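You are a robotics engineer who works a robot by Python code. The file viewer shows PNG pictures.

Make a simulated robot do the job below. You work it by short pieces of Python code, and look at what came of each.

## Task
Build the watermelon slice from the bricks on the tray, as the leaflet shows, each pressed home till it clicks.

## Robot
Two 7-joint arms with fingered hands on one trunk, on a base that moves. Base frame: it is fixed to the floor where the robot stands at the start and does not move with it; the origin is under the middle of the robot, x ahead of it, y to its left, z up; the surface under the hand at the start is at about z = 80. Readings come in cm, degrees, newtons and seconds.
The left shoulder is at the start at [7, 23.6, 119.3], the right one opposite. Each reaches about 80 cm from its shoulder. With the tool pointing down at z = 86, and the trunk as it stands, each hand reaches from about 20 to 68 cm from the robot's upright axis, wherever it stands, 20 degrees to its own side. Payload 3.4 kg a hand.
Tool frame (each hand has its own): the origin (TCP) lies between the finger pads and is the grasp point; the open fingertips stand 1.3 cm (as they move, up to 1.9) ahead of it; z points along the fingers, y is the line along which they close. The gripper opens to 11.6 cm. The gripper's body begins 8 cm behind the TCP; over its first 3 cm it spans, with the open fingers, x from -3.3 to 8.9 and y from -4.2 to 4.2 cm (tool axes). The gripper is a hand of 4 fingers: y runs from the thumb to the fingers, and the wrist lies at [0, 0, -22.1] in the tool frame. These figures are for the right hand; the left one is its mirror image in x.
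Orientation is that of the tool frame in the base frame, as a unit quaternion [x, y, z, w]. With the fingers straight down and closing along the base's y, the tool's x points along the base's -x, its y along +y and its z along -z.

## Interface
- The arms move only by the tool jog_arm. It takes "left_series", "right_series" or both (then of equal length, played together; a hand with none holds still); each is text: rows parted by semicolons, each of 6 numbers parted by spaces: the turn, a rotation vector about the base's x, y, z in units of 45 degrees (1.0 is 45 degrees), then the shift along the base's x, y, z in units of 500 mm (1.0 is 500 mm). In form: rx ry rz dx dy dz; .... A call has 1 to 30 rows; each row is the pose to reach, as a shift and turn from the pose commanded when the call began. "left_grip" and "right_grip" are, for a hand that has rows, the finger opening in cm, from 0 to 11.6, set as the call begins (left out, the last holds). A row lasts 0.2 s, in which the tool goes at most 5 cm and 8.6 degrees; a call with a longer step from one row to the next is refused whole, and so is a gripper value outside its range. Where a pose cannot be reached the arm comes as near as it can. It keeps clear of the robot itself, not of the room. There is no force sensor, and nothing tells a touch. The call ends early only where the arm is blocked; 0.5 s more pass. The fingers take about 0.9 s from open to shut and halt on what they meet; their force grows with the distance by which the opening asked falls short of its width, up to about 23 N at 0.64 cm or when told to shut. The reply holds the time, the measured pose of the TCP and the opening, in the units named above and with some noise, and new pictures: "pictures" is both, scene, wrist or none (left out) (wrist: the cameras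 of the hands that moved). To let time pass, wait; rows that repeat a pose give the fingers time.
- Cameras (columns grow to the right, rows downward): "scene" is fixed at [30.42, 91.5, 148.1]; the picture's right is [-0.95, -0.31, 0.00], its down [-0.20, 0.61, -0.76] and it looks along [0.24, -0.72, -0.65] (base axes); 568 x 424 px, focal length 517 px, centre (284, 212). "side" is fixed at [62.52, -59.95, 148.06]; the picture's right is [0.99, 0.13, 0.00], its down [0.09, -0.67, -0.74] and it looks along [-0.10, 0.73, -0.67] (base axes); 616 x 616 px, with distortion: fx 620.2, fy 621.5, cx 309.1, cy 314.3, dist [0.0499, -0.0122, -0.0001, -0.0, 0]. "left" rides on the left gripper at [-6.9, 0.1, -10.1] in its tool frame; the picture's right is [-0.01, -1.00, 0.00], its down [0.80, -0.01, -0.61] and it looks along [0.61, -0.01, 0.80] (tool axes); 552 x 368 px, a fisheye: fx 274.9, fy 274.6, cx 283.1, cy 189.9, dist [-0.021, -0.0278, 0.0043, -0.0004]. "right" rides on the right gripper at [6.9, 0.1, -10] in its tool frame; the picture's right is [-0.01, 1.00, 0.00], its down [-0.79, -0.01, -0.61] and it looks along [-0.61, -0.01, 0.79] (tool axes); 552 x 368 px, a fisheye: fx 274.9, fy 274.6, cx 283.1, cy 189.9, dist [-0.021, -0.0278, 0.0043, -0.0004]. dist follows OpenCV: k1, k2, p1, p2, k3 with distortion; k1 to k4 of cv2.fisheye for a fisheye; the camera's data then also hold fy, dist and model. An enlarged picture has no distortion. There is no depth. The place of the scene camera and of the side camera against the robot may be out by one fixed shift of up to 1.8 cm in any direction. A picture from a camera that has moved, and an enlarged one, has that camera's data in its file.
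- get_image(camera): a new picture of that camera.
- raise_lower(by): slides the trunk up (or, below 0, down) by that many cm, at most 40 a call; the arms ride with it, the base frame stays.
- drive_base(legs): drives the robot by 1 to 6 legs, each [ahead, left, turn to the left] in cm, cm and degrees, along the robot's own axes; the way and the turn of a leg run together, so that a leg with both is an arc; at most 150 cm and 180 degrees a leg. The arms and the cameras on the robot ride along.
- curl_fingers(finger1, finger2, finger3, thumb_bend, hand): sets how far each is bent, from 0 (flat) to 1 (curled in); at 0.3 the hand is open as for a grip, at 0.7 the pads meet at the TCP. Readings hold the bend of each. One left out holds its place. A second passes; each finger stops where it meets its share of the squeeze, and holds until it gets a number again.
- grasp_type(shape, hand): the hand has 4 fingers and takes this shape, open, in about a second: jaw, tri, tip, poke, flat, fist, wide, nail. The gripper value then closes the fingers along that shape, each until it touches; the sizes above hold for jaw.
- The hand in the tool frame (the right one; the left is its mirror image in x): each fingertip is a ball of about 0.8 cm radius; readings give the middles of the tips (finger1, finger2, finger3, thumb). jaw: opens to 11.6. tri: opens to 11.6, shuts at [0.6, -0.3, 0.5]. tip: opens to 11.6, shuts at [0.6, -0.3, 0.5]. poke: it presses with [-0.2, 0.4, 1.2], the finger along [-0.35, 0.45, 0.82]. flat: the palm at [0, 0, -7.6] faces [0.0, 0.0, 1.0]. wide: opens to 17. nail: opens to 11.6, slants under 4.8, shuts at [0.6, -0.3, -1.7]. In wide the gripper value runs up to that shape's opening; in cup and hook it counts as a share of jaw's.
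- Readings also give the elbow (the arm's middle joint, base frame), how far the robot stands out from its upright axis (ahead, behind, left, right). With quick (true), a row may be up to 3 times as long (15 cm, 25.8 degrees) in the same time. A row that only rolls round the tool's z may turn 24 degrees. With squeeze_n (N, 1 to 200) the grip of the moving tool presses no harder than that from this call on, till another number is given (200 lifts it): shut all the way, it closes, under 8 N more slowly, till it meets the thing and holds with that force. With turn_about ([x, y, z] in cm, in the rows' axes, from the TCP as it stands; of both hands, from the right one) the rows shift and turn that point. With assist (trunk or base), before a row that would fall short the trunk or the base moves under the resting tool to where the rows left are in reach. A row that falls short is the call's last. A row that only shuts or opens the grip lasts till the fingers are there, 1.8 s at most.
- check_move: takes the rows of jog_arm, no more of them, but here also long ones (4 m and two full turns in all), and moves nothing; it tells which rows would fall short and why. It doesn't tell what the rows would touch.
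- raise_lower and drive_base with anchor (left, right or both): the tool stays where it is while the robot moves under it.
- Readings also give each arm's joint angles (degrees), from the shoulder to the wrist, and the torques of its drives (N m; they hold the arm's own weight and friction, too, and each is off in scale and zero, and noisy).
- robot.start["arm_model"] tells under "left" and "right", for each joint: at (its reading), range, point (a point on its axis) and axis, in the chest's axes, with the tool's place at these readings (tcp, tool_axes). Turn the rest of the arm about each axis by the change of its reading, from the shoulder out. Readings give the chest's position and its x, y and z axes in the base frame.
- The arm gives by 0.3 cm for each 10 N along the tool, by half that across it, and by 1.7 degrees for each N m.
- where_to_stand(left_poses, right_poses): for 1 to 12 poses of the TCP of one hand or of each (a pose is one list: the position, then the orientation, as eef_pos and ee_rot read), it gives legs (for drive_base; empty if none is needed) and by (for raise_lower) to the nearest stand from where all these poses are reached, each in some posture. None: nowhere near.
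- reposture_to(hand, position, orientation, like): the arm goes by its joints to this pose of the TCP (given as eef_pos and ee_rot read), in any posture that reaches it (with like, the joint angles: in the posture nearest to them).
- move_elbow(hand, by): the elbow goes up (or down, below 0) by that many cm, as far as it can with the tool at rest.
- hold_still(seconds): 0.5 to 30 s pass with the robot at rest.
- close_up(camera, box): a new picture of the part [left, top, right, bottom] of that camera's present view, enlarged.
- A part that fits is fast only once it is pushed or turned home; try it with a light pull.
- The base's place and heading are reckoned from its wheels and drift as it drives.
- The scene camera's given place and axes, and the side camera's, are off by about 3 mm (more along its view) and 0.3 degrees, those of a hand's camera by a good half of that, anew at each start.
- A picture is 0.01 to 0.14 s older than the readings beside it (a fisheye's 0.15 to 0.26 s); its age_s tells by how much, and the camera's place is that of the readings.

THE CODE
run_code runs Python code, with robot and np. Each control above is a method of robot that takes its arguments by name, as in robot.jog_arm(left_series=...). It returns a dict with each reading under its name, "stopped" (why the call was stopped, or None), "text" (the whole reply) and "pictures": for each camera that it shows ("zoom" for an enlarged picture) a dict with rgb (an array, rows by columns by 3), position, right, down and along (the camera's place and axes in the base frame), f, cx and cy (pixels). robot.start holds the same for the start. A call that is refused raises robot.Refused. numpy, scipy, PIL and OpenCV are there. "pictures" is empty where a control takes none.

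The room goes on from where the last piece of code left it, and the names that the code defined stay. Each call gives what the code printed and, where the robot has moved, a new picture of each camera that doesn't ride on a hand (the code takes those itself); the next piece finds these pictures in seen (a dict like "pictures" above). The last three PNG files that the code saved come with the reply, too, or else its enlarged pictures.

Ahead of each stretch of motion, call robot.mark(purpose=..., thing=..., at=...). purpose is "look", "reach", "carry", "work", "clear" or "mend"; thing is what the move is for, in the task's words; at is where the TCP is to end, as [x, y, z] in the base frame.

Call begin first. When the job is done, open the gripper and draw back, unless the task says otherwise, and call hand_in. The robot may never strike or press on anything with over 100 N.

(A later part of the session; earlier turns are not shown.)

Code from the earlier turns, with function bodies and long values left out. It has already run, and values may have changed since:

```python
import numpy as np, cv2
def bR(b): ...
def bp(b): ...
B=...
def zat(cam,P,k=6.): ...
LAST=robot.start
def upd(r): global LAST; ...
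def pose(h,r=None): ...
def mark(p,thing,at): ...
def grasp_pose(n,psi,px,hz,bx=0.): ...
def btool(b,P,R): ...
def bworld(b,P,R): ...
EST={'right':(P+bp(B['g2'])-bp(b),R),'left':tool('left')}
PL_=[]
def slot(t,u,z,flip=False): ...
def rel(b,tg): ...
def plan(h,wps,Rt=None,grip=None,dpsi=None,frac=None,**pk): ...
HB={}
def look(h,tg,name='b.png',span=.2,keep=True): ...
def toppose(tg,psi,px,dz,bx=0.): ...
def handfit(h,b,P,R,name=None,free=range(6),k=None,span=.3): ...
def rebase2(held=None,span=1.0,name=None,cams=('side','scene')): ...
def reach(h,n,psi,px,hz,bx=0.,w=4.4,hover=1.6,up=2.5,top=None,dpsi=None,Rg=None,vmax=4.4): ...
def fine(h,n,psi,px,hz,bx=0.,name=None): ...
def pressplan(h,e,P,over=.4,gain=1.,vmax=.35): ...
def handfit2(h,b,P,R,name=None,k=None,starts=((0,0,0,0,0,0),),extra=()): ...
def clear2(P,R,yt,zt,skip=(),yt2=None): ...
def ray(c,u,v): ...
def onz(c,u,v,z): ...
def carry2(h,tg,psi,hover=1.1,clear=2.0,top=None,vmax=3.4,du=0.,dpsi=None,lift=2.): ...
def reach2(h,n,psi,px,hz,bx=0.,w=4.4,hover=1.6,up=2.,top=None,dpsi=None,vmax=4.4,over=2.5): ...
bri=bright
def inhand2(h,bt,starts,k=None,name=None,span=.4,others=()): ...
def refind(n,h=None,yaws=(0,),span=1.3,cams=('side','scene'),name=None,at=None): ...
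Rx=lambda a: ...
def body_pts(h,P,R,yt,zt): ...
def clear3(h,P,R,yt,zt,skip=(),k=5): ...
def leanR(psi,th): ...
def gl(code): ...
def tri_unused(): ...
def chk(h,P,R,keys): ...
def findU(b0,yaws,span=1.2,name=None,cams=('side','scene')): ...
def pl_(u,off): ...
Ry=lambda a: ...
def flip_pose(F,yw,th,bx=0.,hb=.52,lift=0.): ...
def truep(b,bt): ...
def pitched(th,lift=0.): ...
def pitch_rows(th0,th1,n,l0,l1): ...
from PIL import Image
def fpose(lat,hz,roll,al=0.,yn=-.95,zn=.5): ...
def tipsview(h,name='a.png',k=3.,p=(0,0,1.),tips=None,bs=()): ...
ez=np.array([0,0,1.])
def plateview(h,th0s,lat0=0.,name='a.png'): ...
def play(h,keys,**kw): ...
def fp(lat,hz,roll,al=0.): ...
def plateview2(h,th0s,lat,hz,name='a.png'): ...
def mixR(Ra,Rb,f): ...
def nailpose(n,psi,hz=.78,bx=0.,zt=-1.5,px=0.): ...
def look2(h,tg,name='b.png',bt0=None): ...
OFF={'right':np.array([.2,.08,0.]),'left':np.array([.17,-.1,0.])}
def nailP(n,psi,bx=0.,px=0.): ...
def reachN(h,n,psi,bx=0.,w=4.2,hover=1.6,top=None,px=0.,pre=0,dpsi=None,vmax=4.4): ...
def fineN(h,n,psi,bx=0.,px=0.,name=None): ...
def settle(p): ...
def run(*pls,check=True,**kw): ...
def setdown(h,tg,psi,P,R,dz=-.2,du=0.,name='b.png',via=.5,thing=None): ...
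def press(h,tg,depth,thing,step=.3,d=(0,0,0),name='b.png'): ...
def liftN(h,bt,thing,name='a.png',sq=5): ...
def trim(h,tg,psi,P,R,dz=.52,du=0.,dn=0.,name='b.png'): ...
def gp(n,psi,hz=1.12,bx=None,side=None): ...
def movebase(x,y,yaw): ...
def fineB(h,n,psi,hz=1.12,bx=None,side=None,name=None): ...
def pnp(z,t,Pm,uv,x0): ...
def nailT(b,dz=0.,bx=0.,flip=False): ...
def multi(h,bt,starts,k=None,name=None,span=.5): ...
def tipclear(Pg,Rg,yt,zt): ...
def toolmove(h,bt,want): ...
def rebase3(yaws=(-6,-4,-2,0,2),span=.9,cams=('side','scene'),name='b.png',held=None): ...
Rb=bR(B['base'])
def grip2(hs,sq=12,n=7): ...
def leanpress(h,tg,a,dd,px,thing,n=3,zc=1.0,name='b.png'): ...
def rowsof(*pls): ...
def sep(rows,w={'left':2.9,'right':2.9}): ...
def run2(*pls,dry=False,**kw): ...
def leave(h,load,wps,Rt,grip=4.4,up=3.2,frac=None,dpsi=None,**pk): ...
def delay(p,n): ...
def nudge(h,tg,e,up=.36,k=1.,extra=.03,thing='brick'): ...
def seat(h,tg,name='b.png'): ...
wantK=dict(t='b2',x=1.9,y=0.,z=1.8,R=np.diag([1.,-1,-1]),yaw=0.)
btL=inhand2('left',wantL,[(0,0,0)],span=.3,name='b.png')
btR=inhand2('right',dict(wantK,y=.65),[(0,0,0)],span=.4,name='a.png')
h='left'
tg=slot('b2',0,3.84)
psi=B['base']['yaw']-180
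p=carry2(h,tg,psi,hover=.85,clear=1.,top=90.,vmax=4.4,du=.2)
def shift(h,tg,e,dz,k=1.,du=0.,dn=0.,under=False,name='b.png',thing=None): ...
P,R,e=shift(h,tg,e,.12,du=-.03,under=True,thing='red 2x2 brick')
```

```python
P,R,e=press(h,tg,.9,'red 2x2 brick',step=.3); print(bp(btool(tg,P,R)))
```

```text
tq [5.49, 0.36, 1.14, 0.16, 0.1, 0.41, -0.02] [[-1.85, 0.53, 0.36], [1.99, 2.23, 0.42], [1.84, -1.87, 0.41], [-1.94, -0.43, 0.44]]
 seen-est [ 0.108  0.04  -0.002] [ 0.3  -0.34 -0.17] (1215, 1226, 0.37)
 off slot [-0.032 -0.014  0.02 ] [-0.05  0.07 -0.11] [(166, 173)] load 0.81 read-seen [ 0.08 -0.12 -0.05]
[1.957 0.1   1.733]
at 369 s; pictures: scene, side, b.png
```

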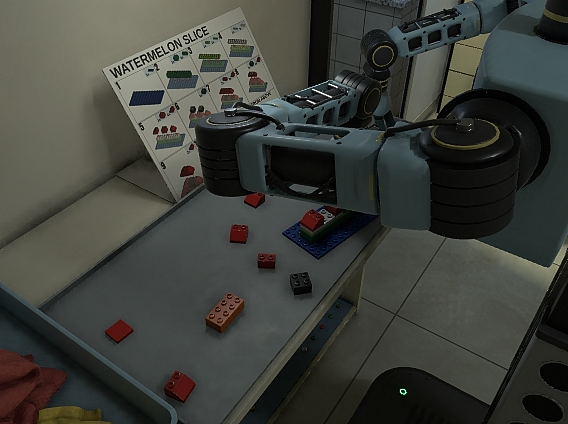

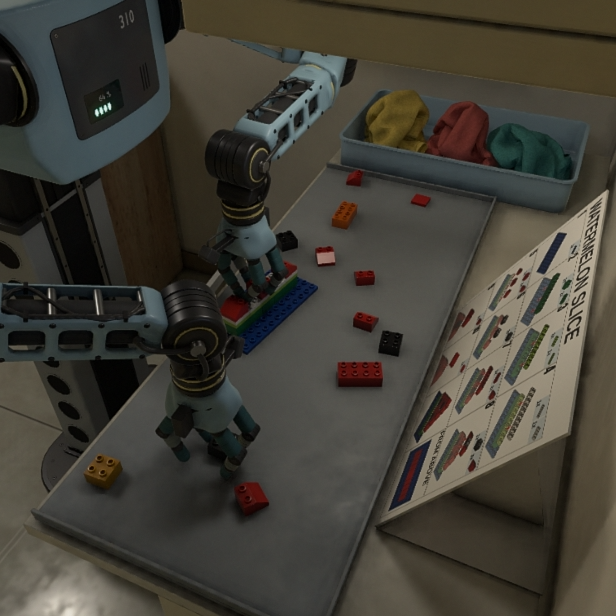

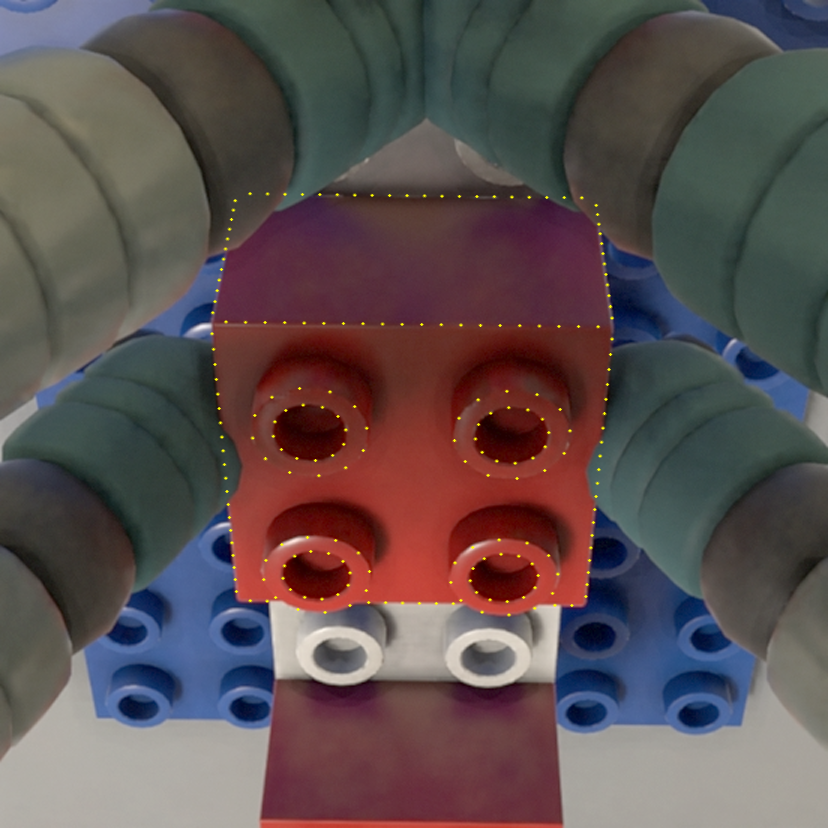

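```python
PL_.append(dict(tg)); B.pop('r2',None)
mark('reach','black 2x2 brick',EST['right'][0])
r=upd(robot.curl_fingers(finger2=.51,hand='right')); print(r['time_s'],r['right_fingertips'],r['right_bend'])
HB['right']=inhand2('right',HB['right'],[(0,0,0)],span=.3)
refind('k3',span=.4)
psiL=B['k3']['yaw']-90; PgL,RgL=grasp_pose('k3',psiL,-1.9,1.35); print(psiL,clear3('left',PgL,RgL,3.,.45,skip=('k3',)))
pl=leave('left',.75,[np.r_[PgL[:2],89.],PgL+ez*1.6],RgL,up=3.4); pl['post']=2
tgR=slot('b2',-3.2,3.84)
pr=delay(settle(carry2('right',tgR,psi,hover=2.3,clear=.8,vmax=3.8)),3)
rows=run2(pl,pr,dry=True)
```

```text
370.5 [[1.92, 2.78, 0.53], [-1.84, 3.54, 0.51], [-1.92, -3.14, 0.44], [1.94, -1.46, 0.3]] [0.56, 0.52, 0.54, 0.63]
 held [1.979 0.546 1.763] [ 5.34 -0.08 -0.52] [(220, 225)]
  tips on brick [[-0.08, -2.11, 1.44], [-3.85, -2.83, 1.52], [-3.87, 3.83, 0.97], [-0.02, 2.13, 1.27]]
k3 moved [-0.01  0.01  0.  ] 0.1 [(149, 170), (233, 245)]
-58.42951584881462 [('tray', (2.77, 'f')), ('sG', (4.44, 'f')), ('or', (4.86, 'f')), ('base', (5.06, 'f')), ('wall', (6.77, 'cam'))]
15 rows, sep [12.1, 12.2, 12.9, 13.8, 15.1, 15.4, 14.5, 13.8, 13.4, 13.3, 13.2, 10.9, 9.0, 8.4, 8.4] every row is in reach
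left fingertips at the last pose, as now bent (base frame): [[47.4, 32.6, 84.0], [46.8, 36.7, 84.0], [43.3, 34.5, 84.0], [46.5, 32.1, 84.0]]
right fingertips at the last pose, as now bent (base frame): [[45.6, 10.6, 88.4], [44.4, 6.9, 88.5], [38.7, 10.0, 87.9], [41.9, 12.6, 88.2]]
at 370 s; pictures: scene, side, 1350_zoom.png, 1351_zoom.png, 1352_zoom.png
```

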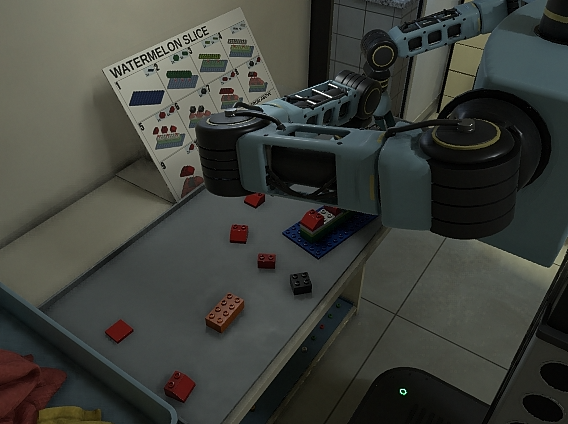

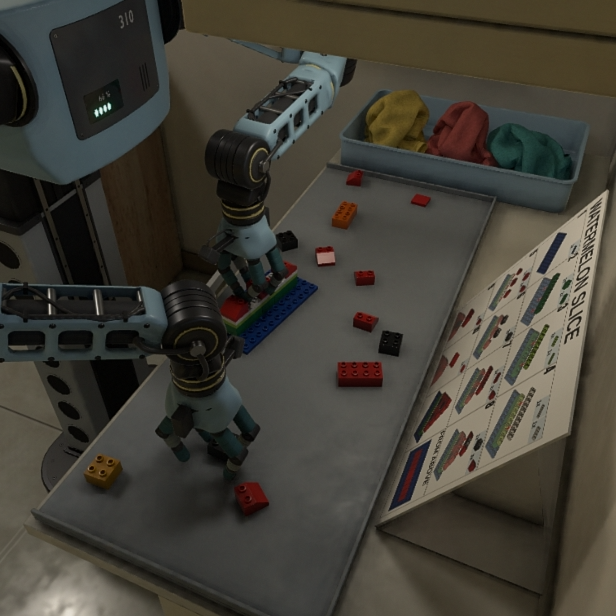

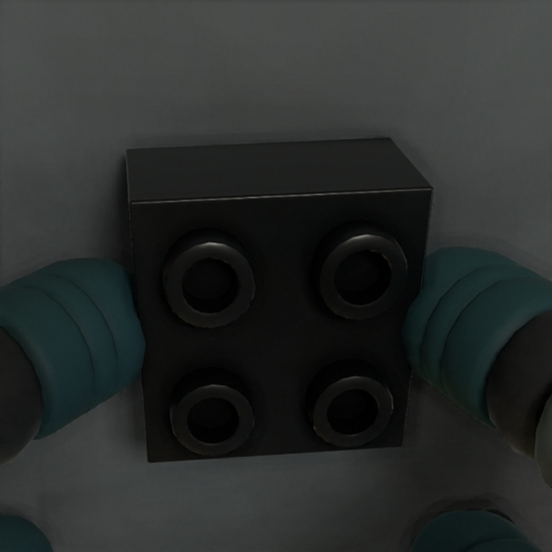

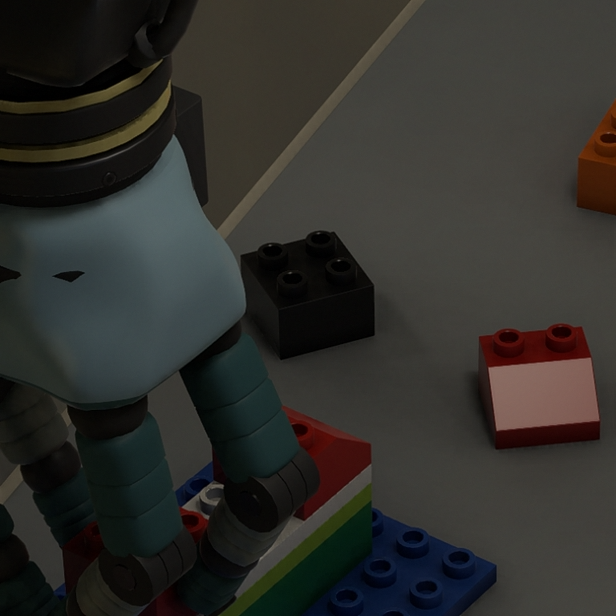

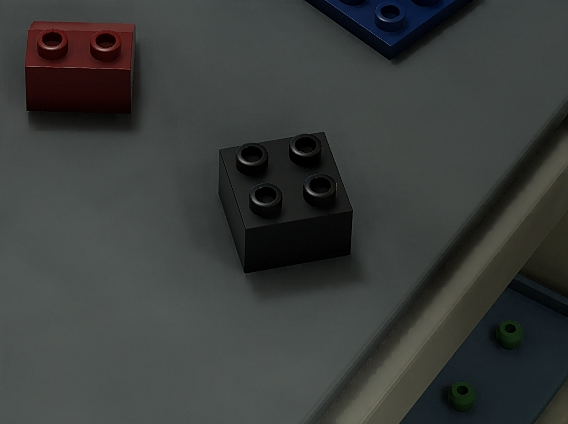

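```python
mark('carry','black 2x2 brick',pr['end'][0]); run2(pl,pr); h='right'; print(LAST['right_fingertips'])
HB[h]=inhand2(h,HB[h],[(0,0,0),(0,0,0,-5,0,0)],span=.3)
rebase2(span=.4,name='a.png',held=bworld(HB[h],*EST[h])); tg=slot('b2',-3.2,3.84); psi=B['base']['yaw']-180
P,R,e=look(h,tg); OFF[h]=pose(h)[0]-P
```

```text
left 15 rows t=374.6 sep 8.4 read-est [ 0.27 -0.1   0.08] [-0.16 -0.04 -0.24] w 4.37
right 15 rows t=374.6 sep 8.4 read-est [-0.15  0.06  0.05] [0.14 0.32 0.04] w 2.81
[[1.92, 2.78, 0.53], [-1.84, 3.54, 0.51], [-1.92, -3.14, 0.44], [1.86, -1.55, 0.28]]
 held [1.99  0.522 1.769] [ 5.25  0.   -0.36] [(210, 225)]
  tips on brick [[-0.08, -2.13, 1.44], [-3.85, -2.87, 1.53], [-3.89, 3.79, 0.99], [-0.12, 2.2, 1.29]]
 plate moved [-0.081 -0.046  0.   ] 0.06 [(1057, 1134), (29, 549)]
 held [1.991 0.523 1.756] [ 5.28 -0.02 -0.38] [(214, 225)]
 seen-est [-0.316 -0.054 -0.042] [0.32 0.26 0.1 ] (1201, 1225, 0.41)
 off slot [-0.095  0.344  2.263] [ 0.31 -0.23 -0.1 ]
at 375 s; pictures: scene, side, a.png, b.png
```

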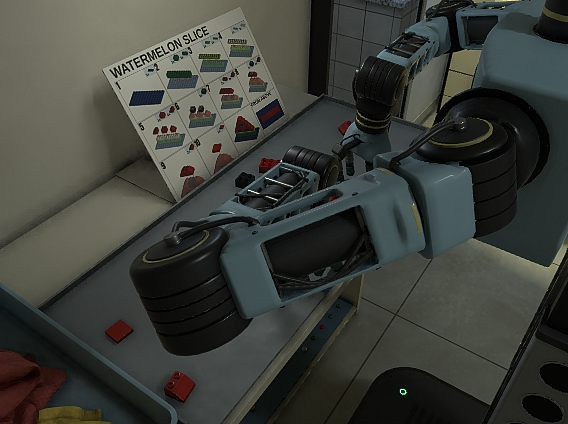

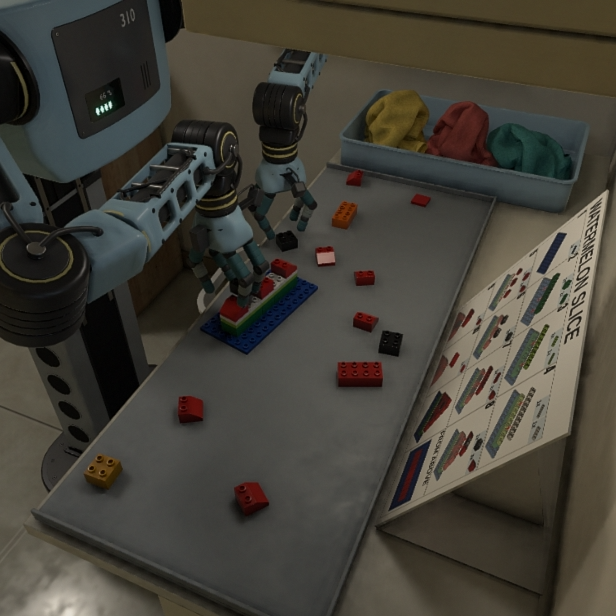

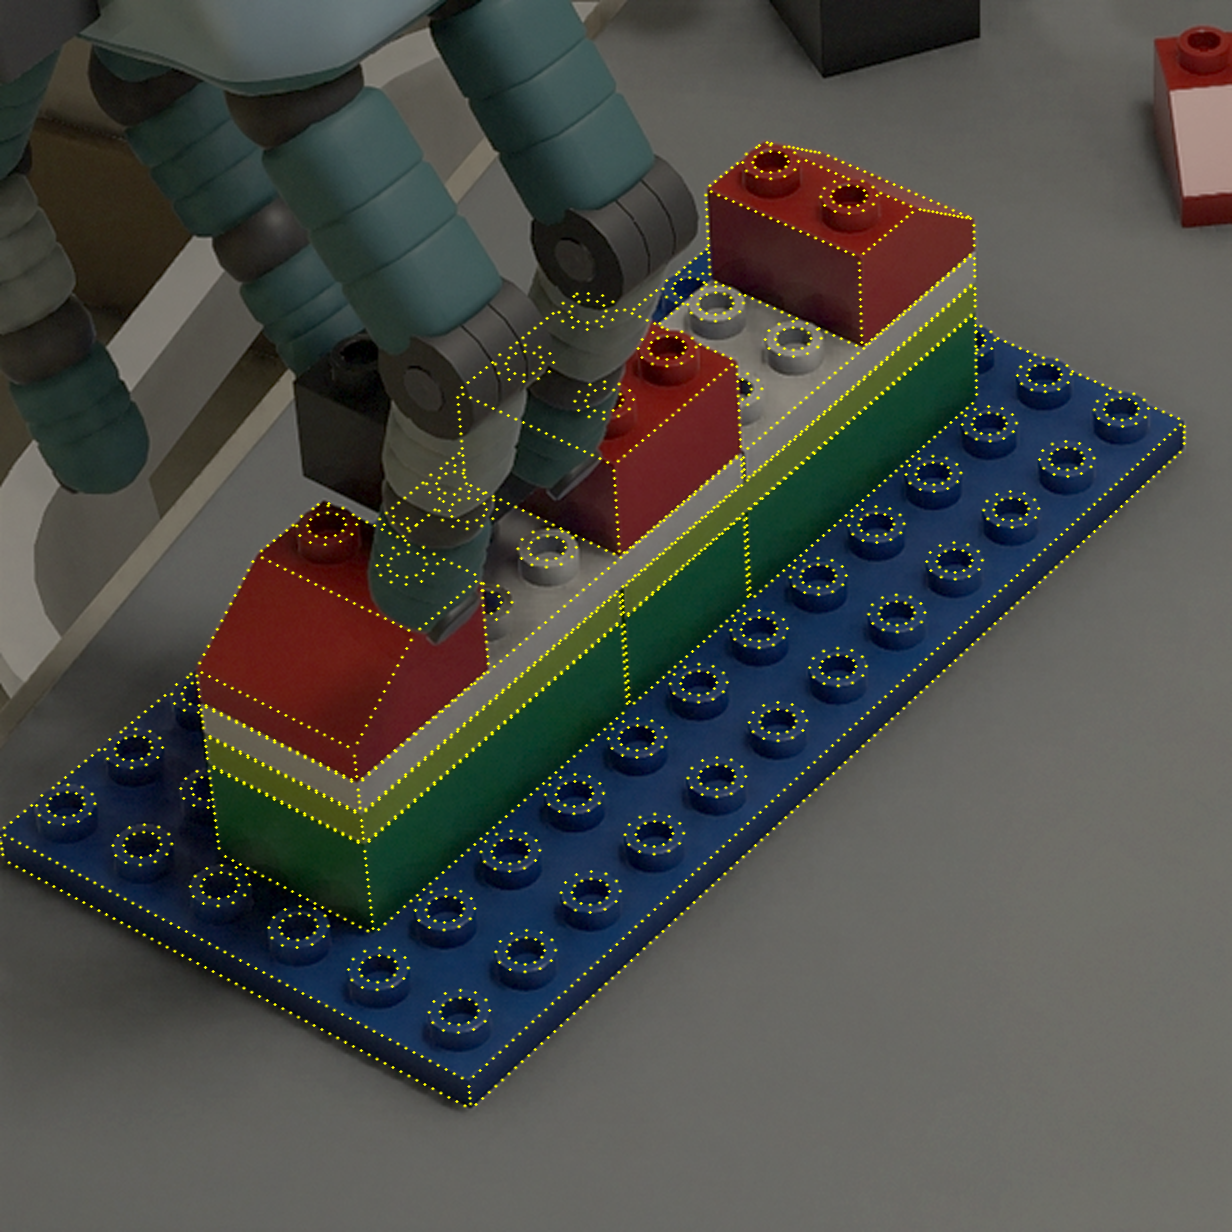

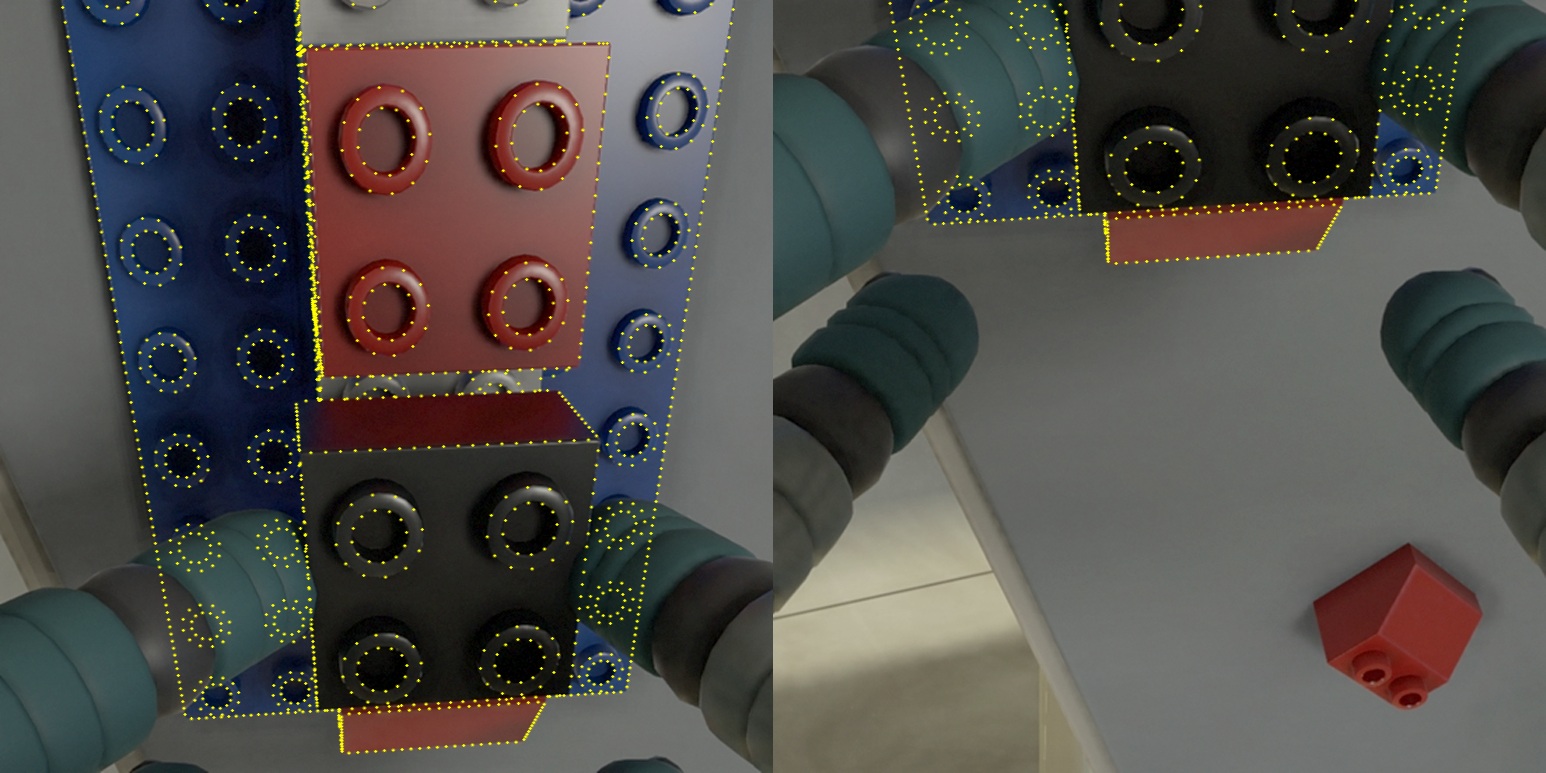

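```python
P,R,e=shift(h,tg,e,2.02)
```

```text
held [1.988 0.524 1.756] [ 5.26 -0.11 -0.37] [(214, 225)]
 seen-est [-0.324 -0.045 -0.022] [0.32 0.29 0.06] (997, 1022, 0.31)
 off slot [0.001 0.009 2.04 ] [ 0.32 -0.12 -0.15]
at 375 s; pictures: scene, side, b.png
```

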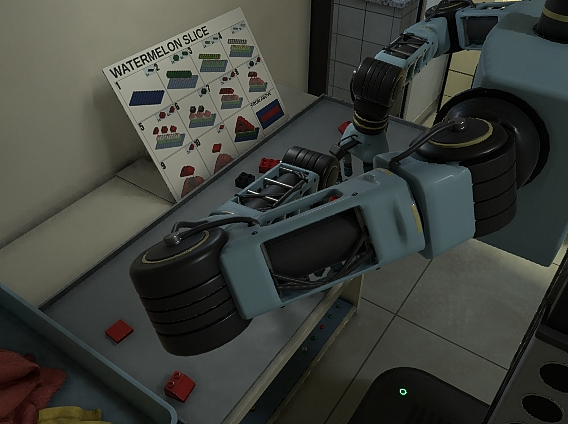

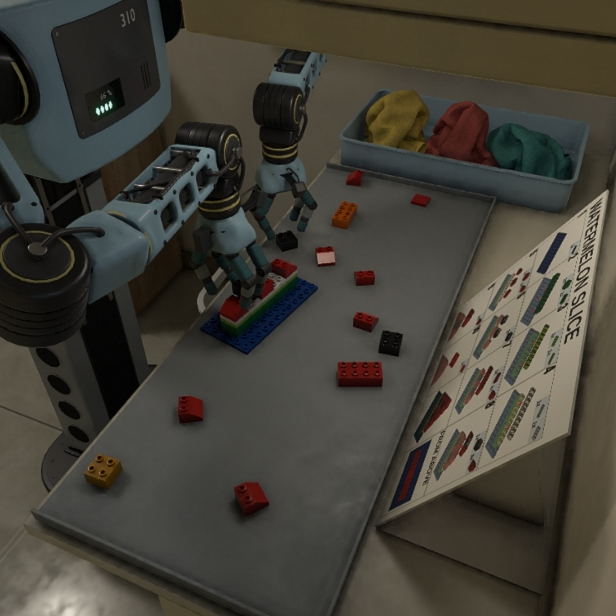

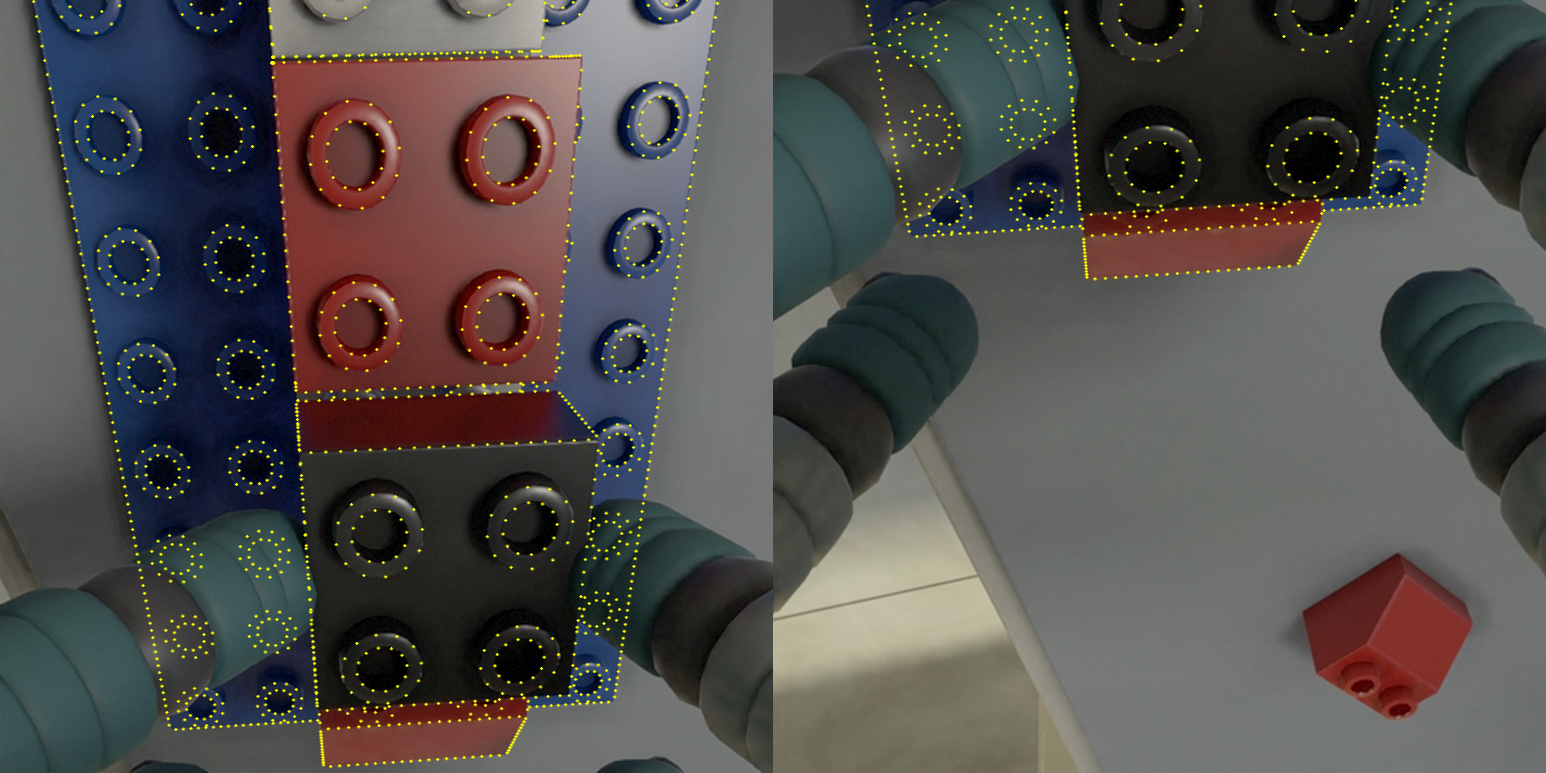

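```python
P,R,e=shift(h,tg,e,1.5,under=True,thing='black 2x2 brick')
```

```text
seen-est [ 0.075 -0.04  -0.094] [0.29 0.25 0.07] (1093, 1119, 0.31)
 off slot [-0.084 -0.033  0.838] [-1.37 -2.01  0.15] [(81, 175)] load -0.05 read-seen [ 0.15  0.09 -0.02]
at 376 s; pictures: scene, side, b.png
```

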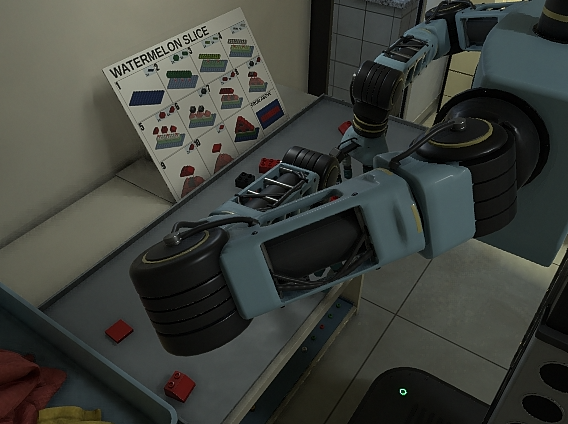

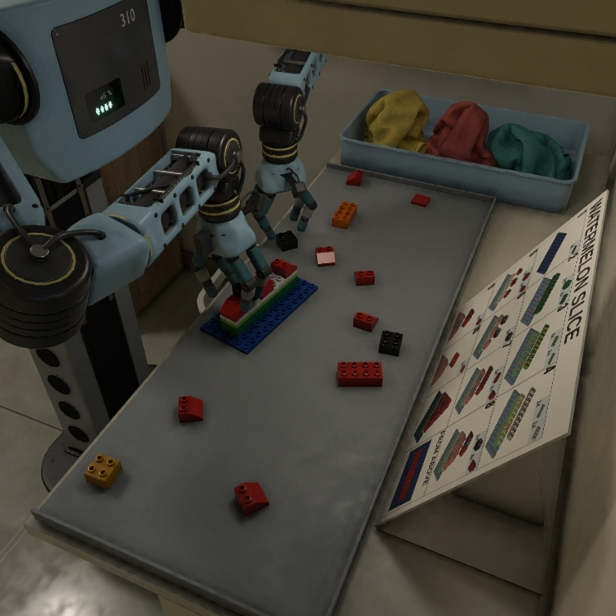

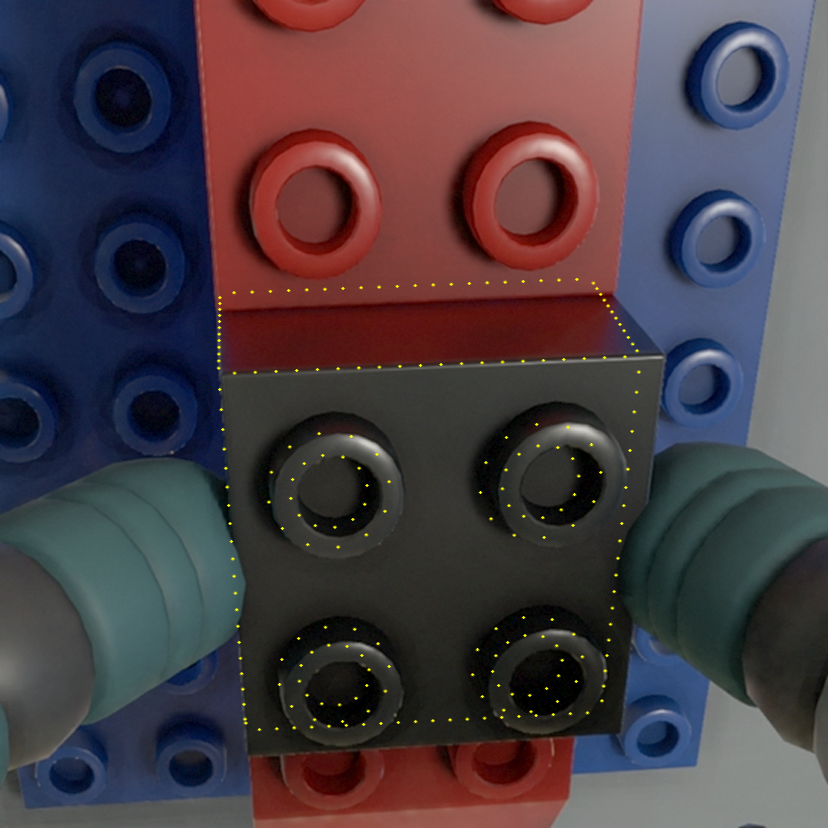

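```python
e=rel(bworld(HB[h],P,R),tg); print(e)
P,R,e=shift(h,tg,e,.52)
```

```text
(array([0.043, 0.012, 1.477]), array([ 0.27, -0.12, -0.14]))
 held [1.968 0.529 1.784] [ 5.17 -0.39 -0.25] [(172, 186)]
 seen-est [-0.291  0.007 -0.006] [0.32 0.21 0.12] (1038, 1059, 0.32)
 off slot [ 0.    -0.024  0.534] [ 0.17  0.11 -0.23]
at 377 s; pictures: scene, side, b.png
```

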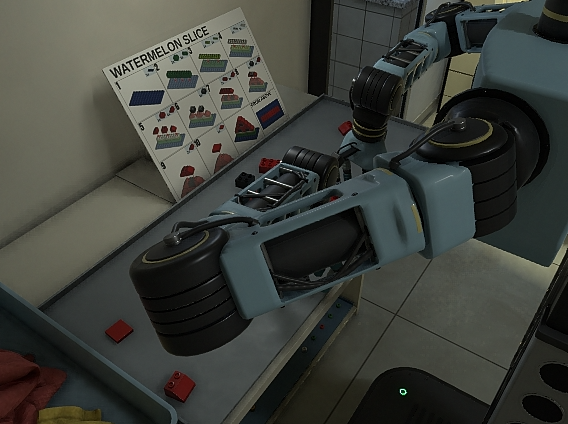

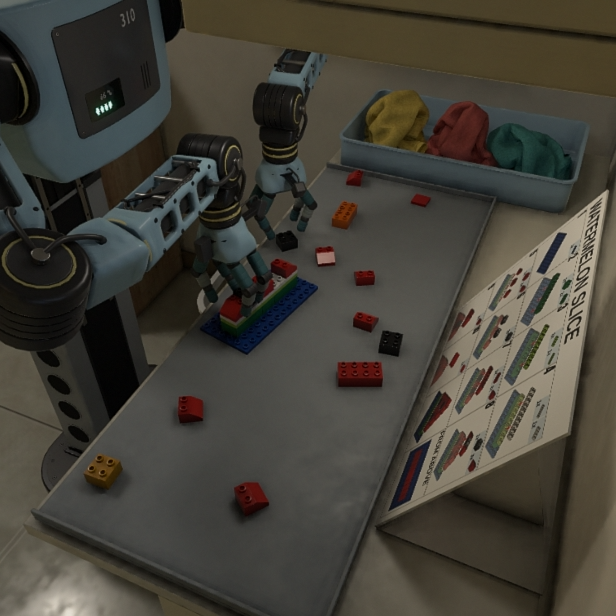

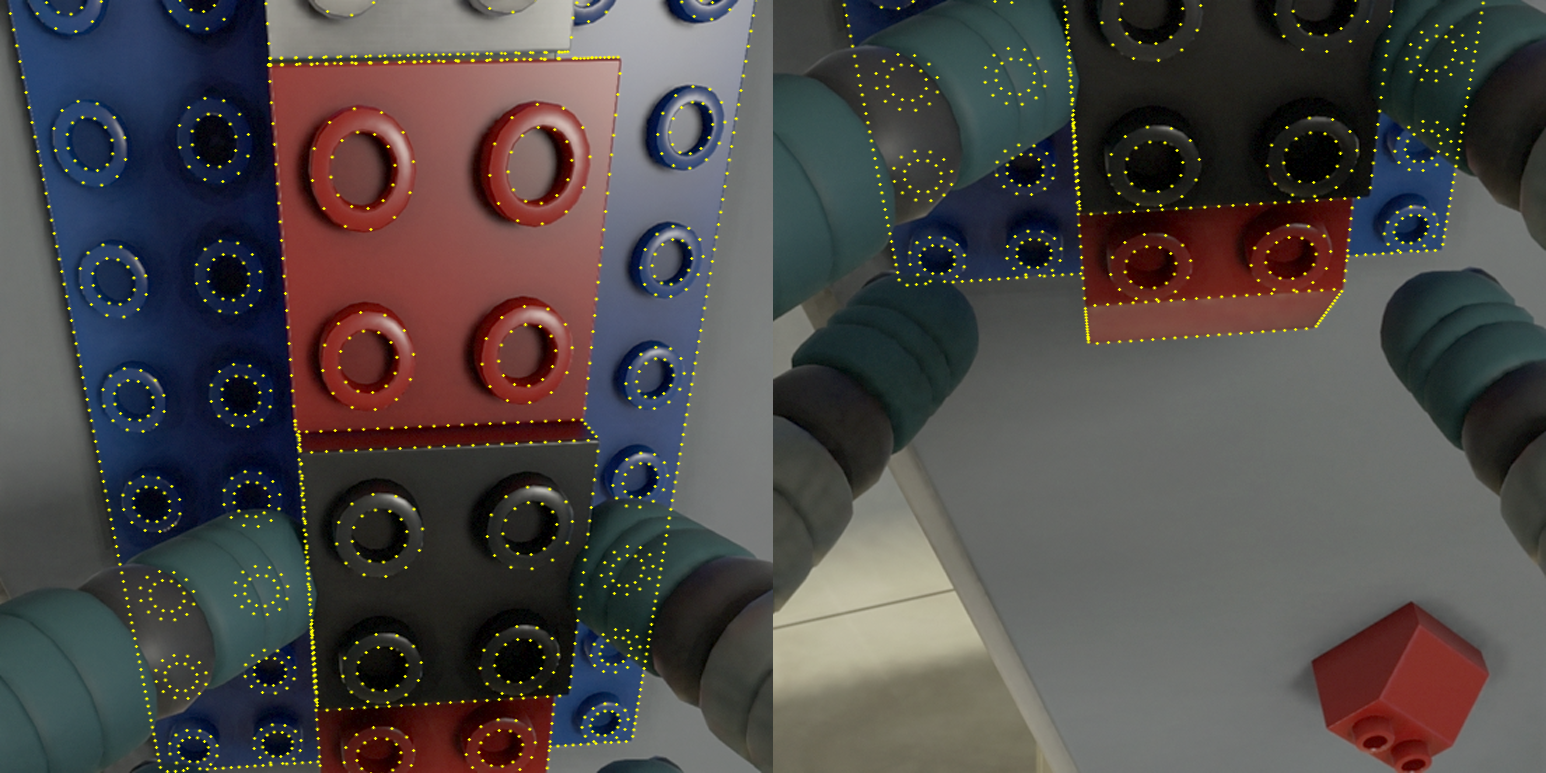

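```python
P,R,e=press(h,tg,1.33,'black 2x2 brick',step=.27); print(bp(btool(tg,P,R)))
```

```text
tq [3.49, 1.17, -0.02, 0.58, -0.27, 0.29, 0.07] [[1.9, 2.86, 0.45], [-1.84, 3.54, 0.51], [-1.92, -3.14, 0.44], [1.97, -1.26, 0.13]]
 seen-est [-0.037  0.094  0.116] [ 0.55 -0.18  0.09] (1254, 1276, 0.5)
 off slot [-0.072  0.001  0.016] [-0.24  1.97 -0.11] [(160, 195)] load 0.41 read-seen [ 0.21  0.04 -0.2 ]
[1.95  0.667 1.431]
at 379 s; pictures: scene, side, b.png
```

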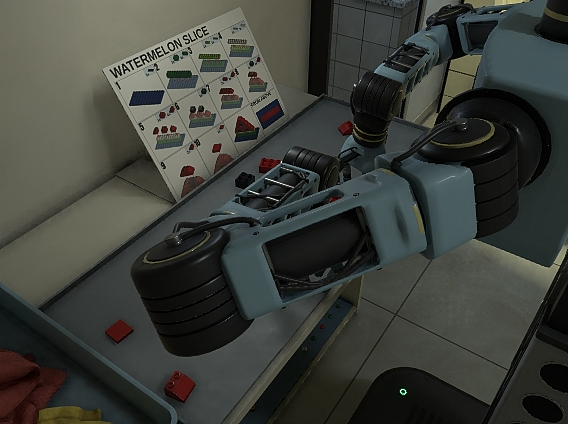

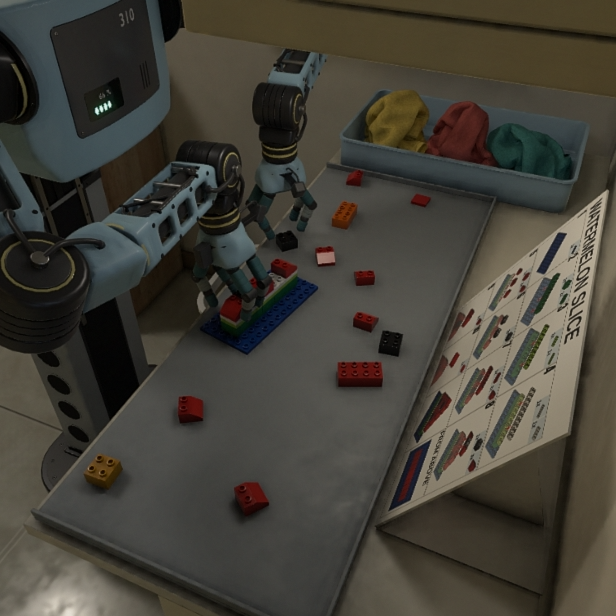

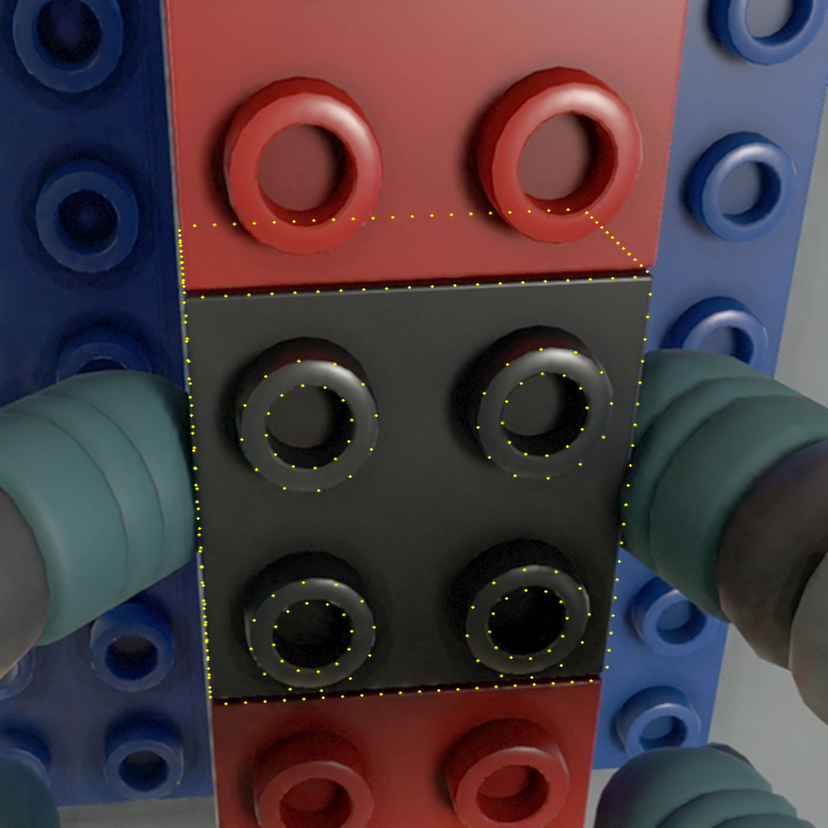

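```python
Pc,Rc=EST[h]; mark('clear','black 2x2 brick',Pc+ez*3.3)
r=play(h,[(Pc+ez*d,Rc) for d in(.2,.5,1.5,2.8,3.4,3.4)],right_grip=4.4); print(r['right_fingertips'])
EST[h]=(pose(h)[0]-OFF[h],Rc); P,R=seat(h,tg); EST[h]=(P,Rc)
z1=zat('side',bp(tg)+Rb@[0,-1.6,.6],6.); Image.fromarray(np.array(bri(z1,2.0,1200))).save('a.png')
```

```text
[[1.97, 3.08, 0.54], [-1.85, 3.08, 0.46], [-1.92, -3.14, 0.44], [1.91, -2.79, 0.5]]
 seen-est [-0.077  0.101 -0.213] [0.32 0.24 0.03] (2137, 2351, 0.32)
 off slot [-0.071  0.022  0.052] [ 0.22  2.13 -0.4 ] [(191, 222)]
at 380 s; pictures: scene, side, b.png, a.png
```

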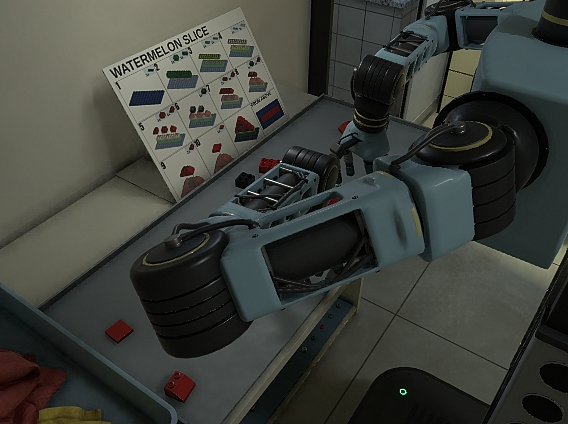

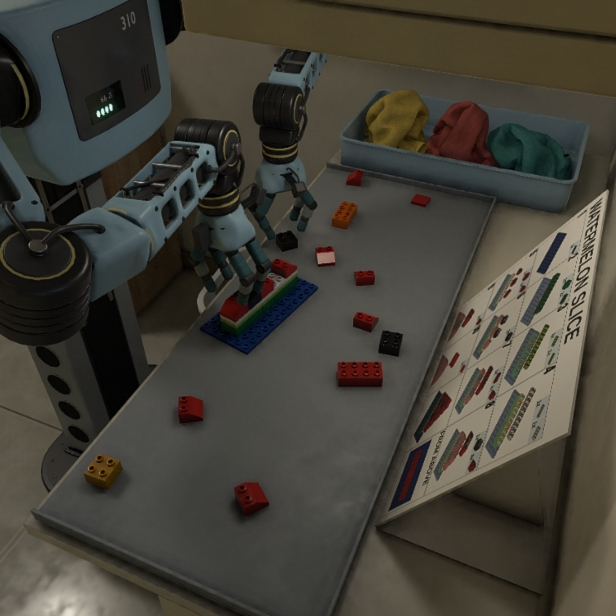

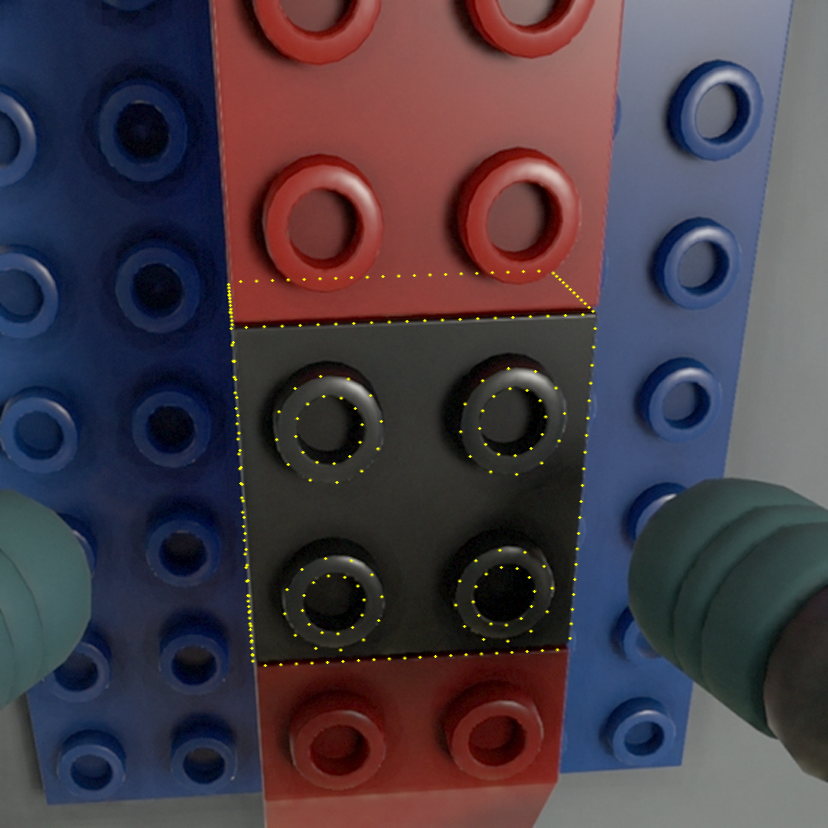

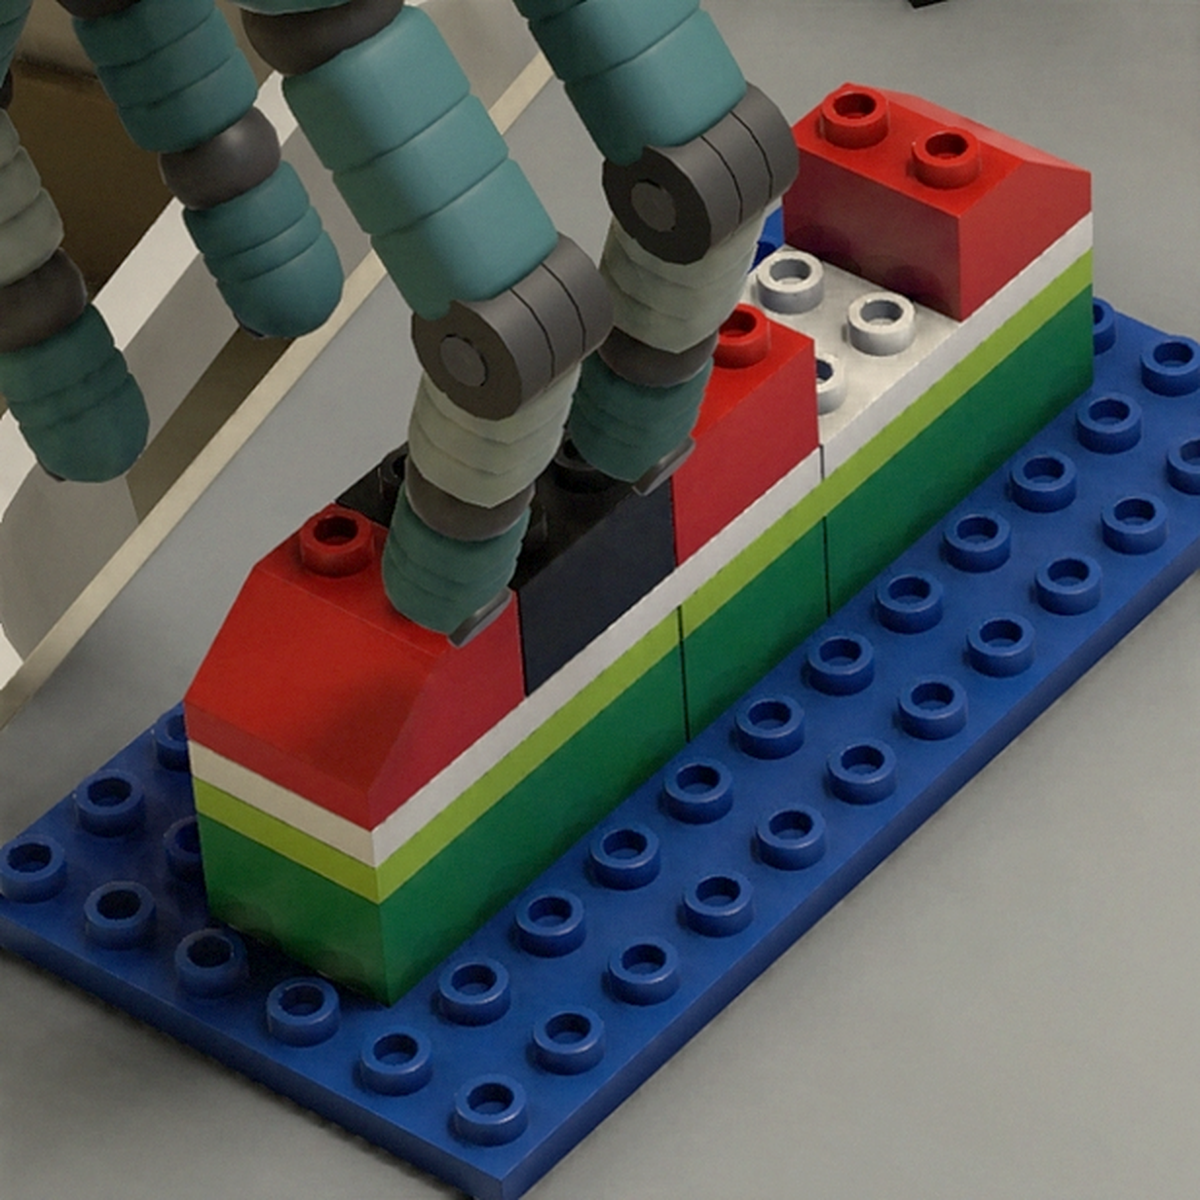

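```python
PL_.append(dict(tg)); B.pop('k1',None)
rebase2(span=.3,cams=('side',)); refind('sE',span=.4)
PgL,RgL=fineB('left','k3',psiL,hz=1.38,side=-1.9,name='a.png')
psiR=B['sE']['yaw']-180; PgR,RgR,px=gp('sE',psiR,hz=1.25,bx=-.2); print(px,clear3('right',PgR,RgR,3.,.45,skip=('sE',)))
pr=settle(plan('right',[EST['right'][0]+[1.5,0,.5],np.r_[PgR[:2]-[1,.2],88.8],PgR+ez*1.6],RgR,frac=[.1,1,1]))
pl=plan('left',[PgL],RgL); pl['post']=4
mark('reach','black 2x2 brick',PgL); run2(pl,pr,squeeze_n=12)
wantK=dict(t='b2',x=-1.9,y=0.,z=1.85,R=np.diag([1.,-1,-1]),yaw=0.)
btL=inhand2('left',wantK,[(0,0,0)],span=.3,name='b.png')
```

```text
plate moved [ 0.006 -0.018  0.   ] 0.05 [(1070, 1132)]
sE moved [ 0.17 -0.09  0.  ] 0.7 [(206, 214), (41, 201)]
 held [-1.852 -0.036  3.577] [-0.13  0.28 -0.27] [(215, 220)]
 true-est [0.06 0.   0.12] [-0.3  -0.04 -0.27] read [ 0.29 -0.08  0.05]
-1.9 [('k2', (1.02, 'f')), ('tray', (2.67, 'f')), ('sF', (3.77, 'f')), ('base', (5.72, 'f')), ('rimB', (6.29, 'f'))]
left 9 rows t=382.2 sep 7.1 read-est [ 0.02  0.01 -0.13] [-0.2   0.11 -0.15] w 4.37
right 9 rows t=382.2 sep 7.1 read-est [ 0.25 -0.02 -0.13] [-0.27  0.37 -0.1 ] w 4.39
 held [-1.92  -0.021  1.881] [-0.19  0.23  0.24] [(212, 220)]
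  tips on brick [[0.01, -3.02, 1.3], [3.93, -3.0, 1.45], [3.82, 2.99, 1.51], [0.07, 2.95, 1.41]]
at 382 s; pictures: scene, side, a.png, b.png
```

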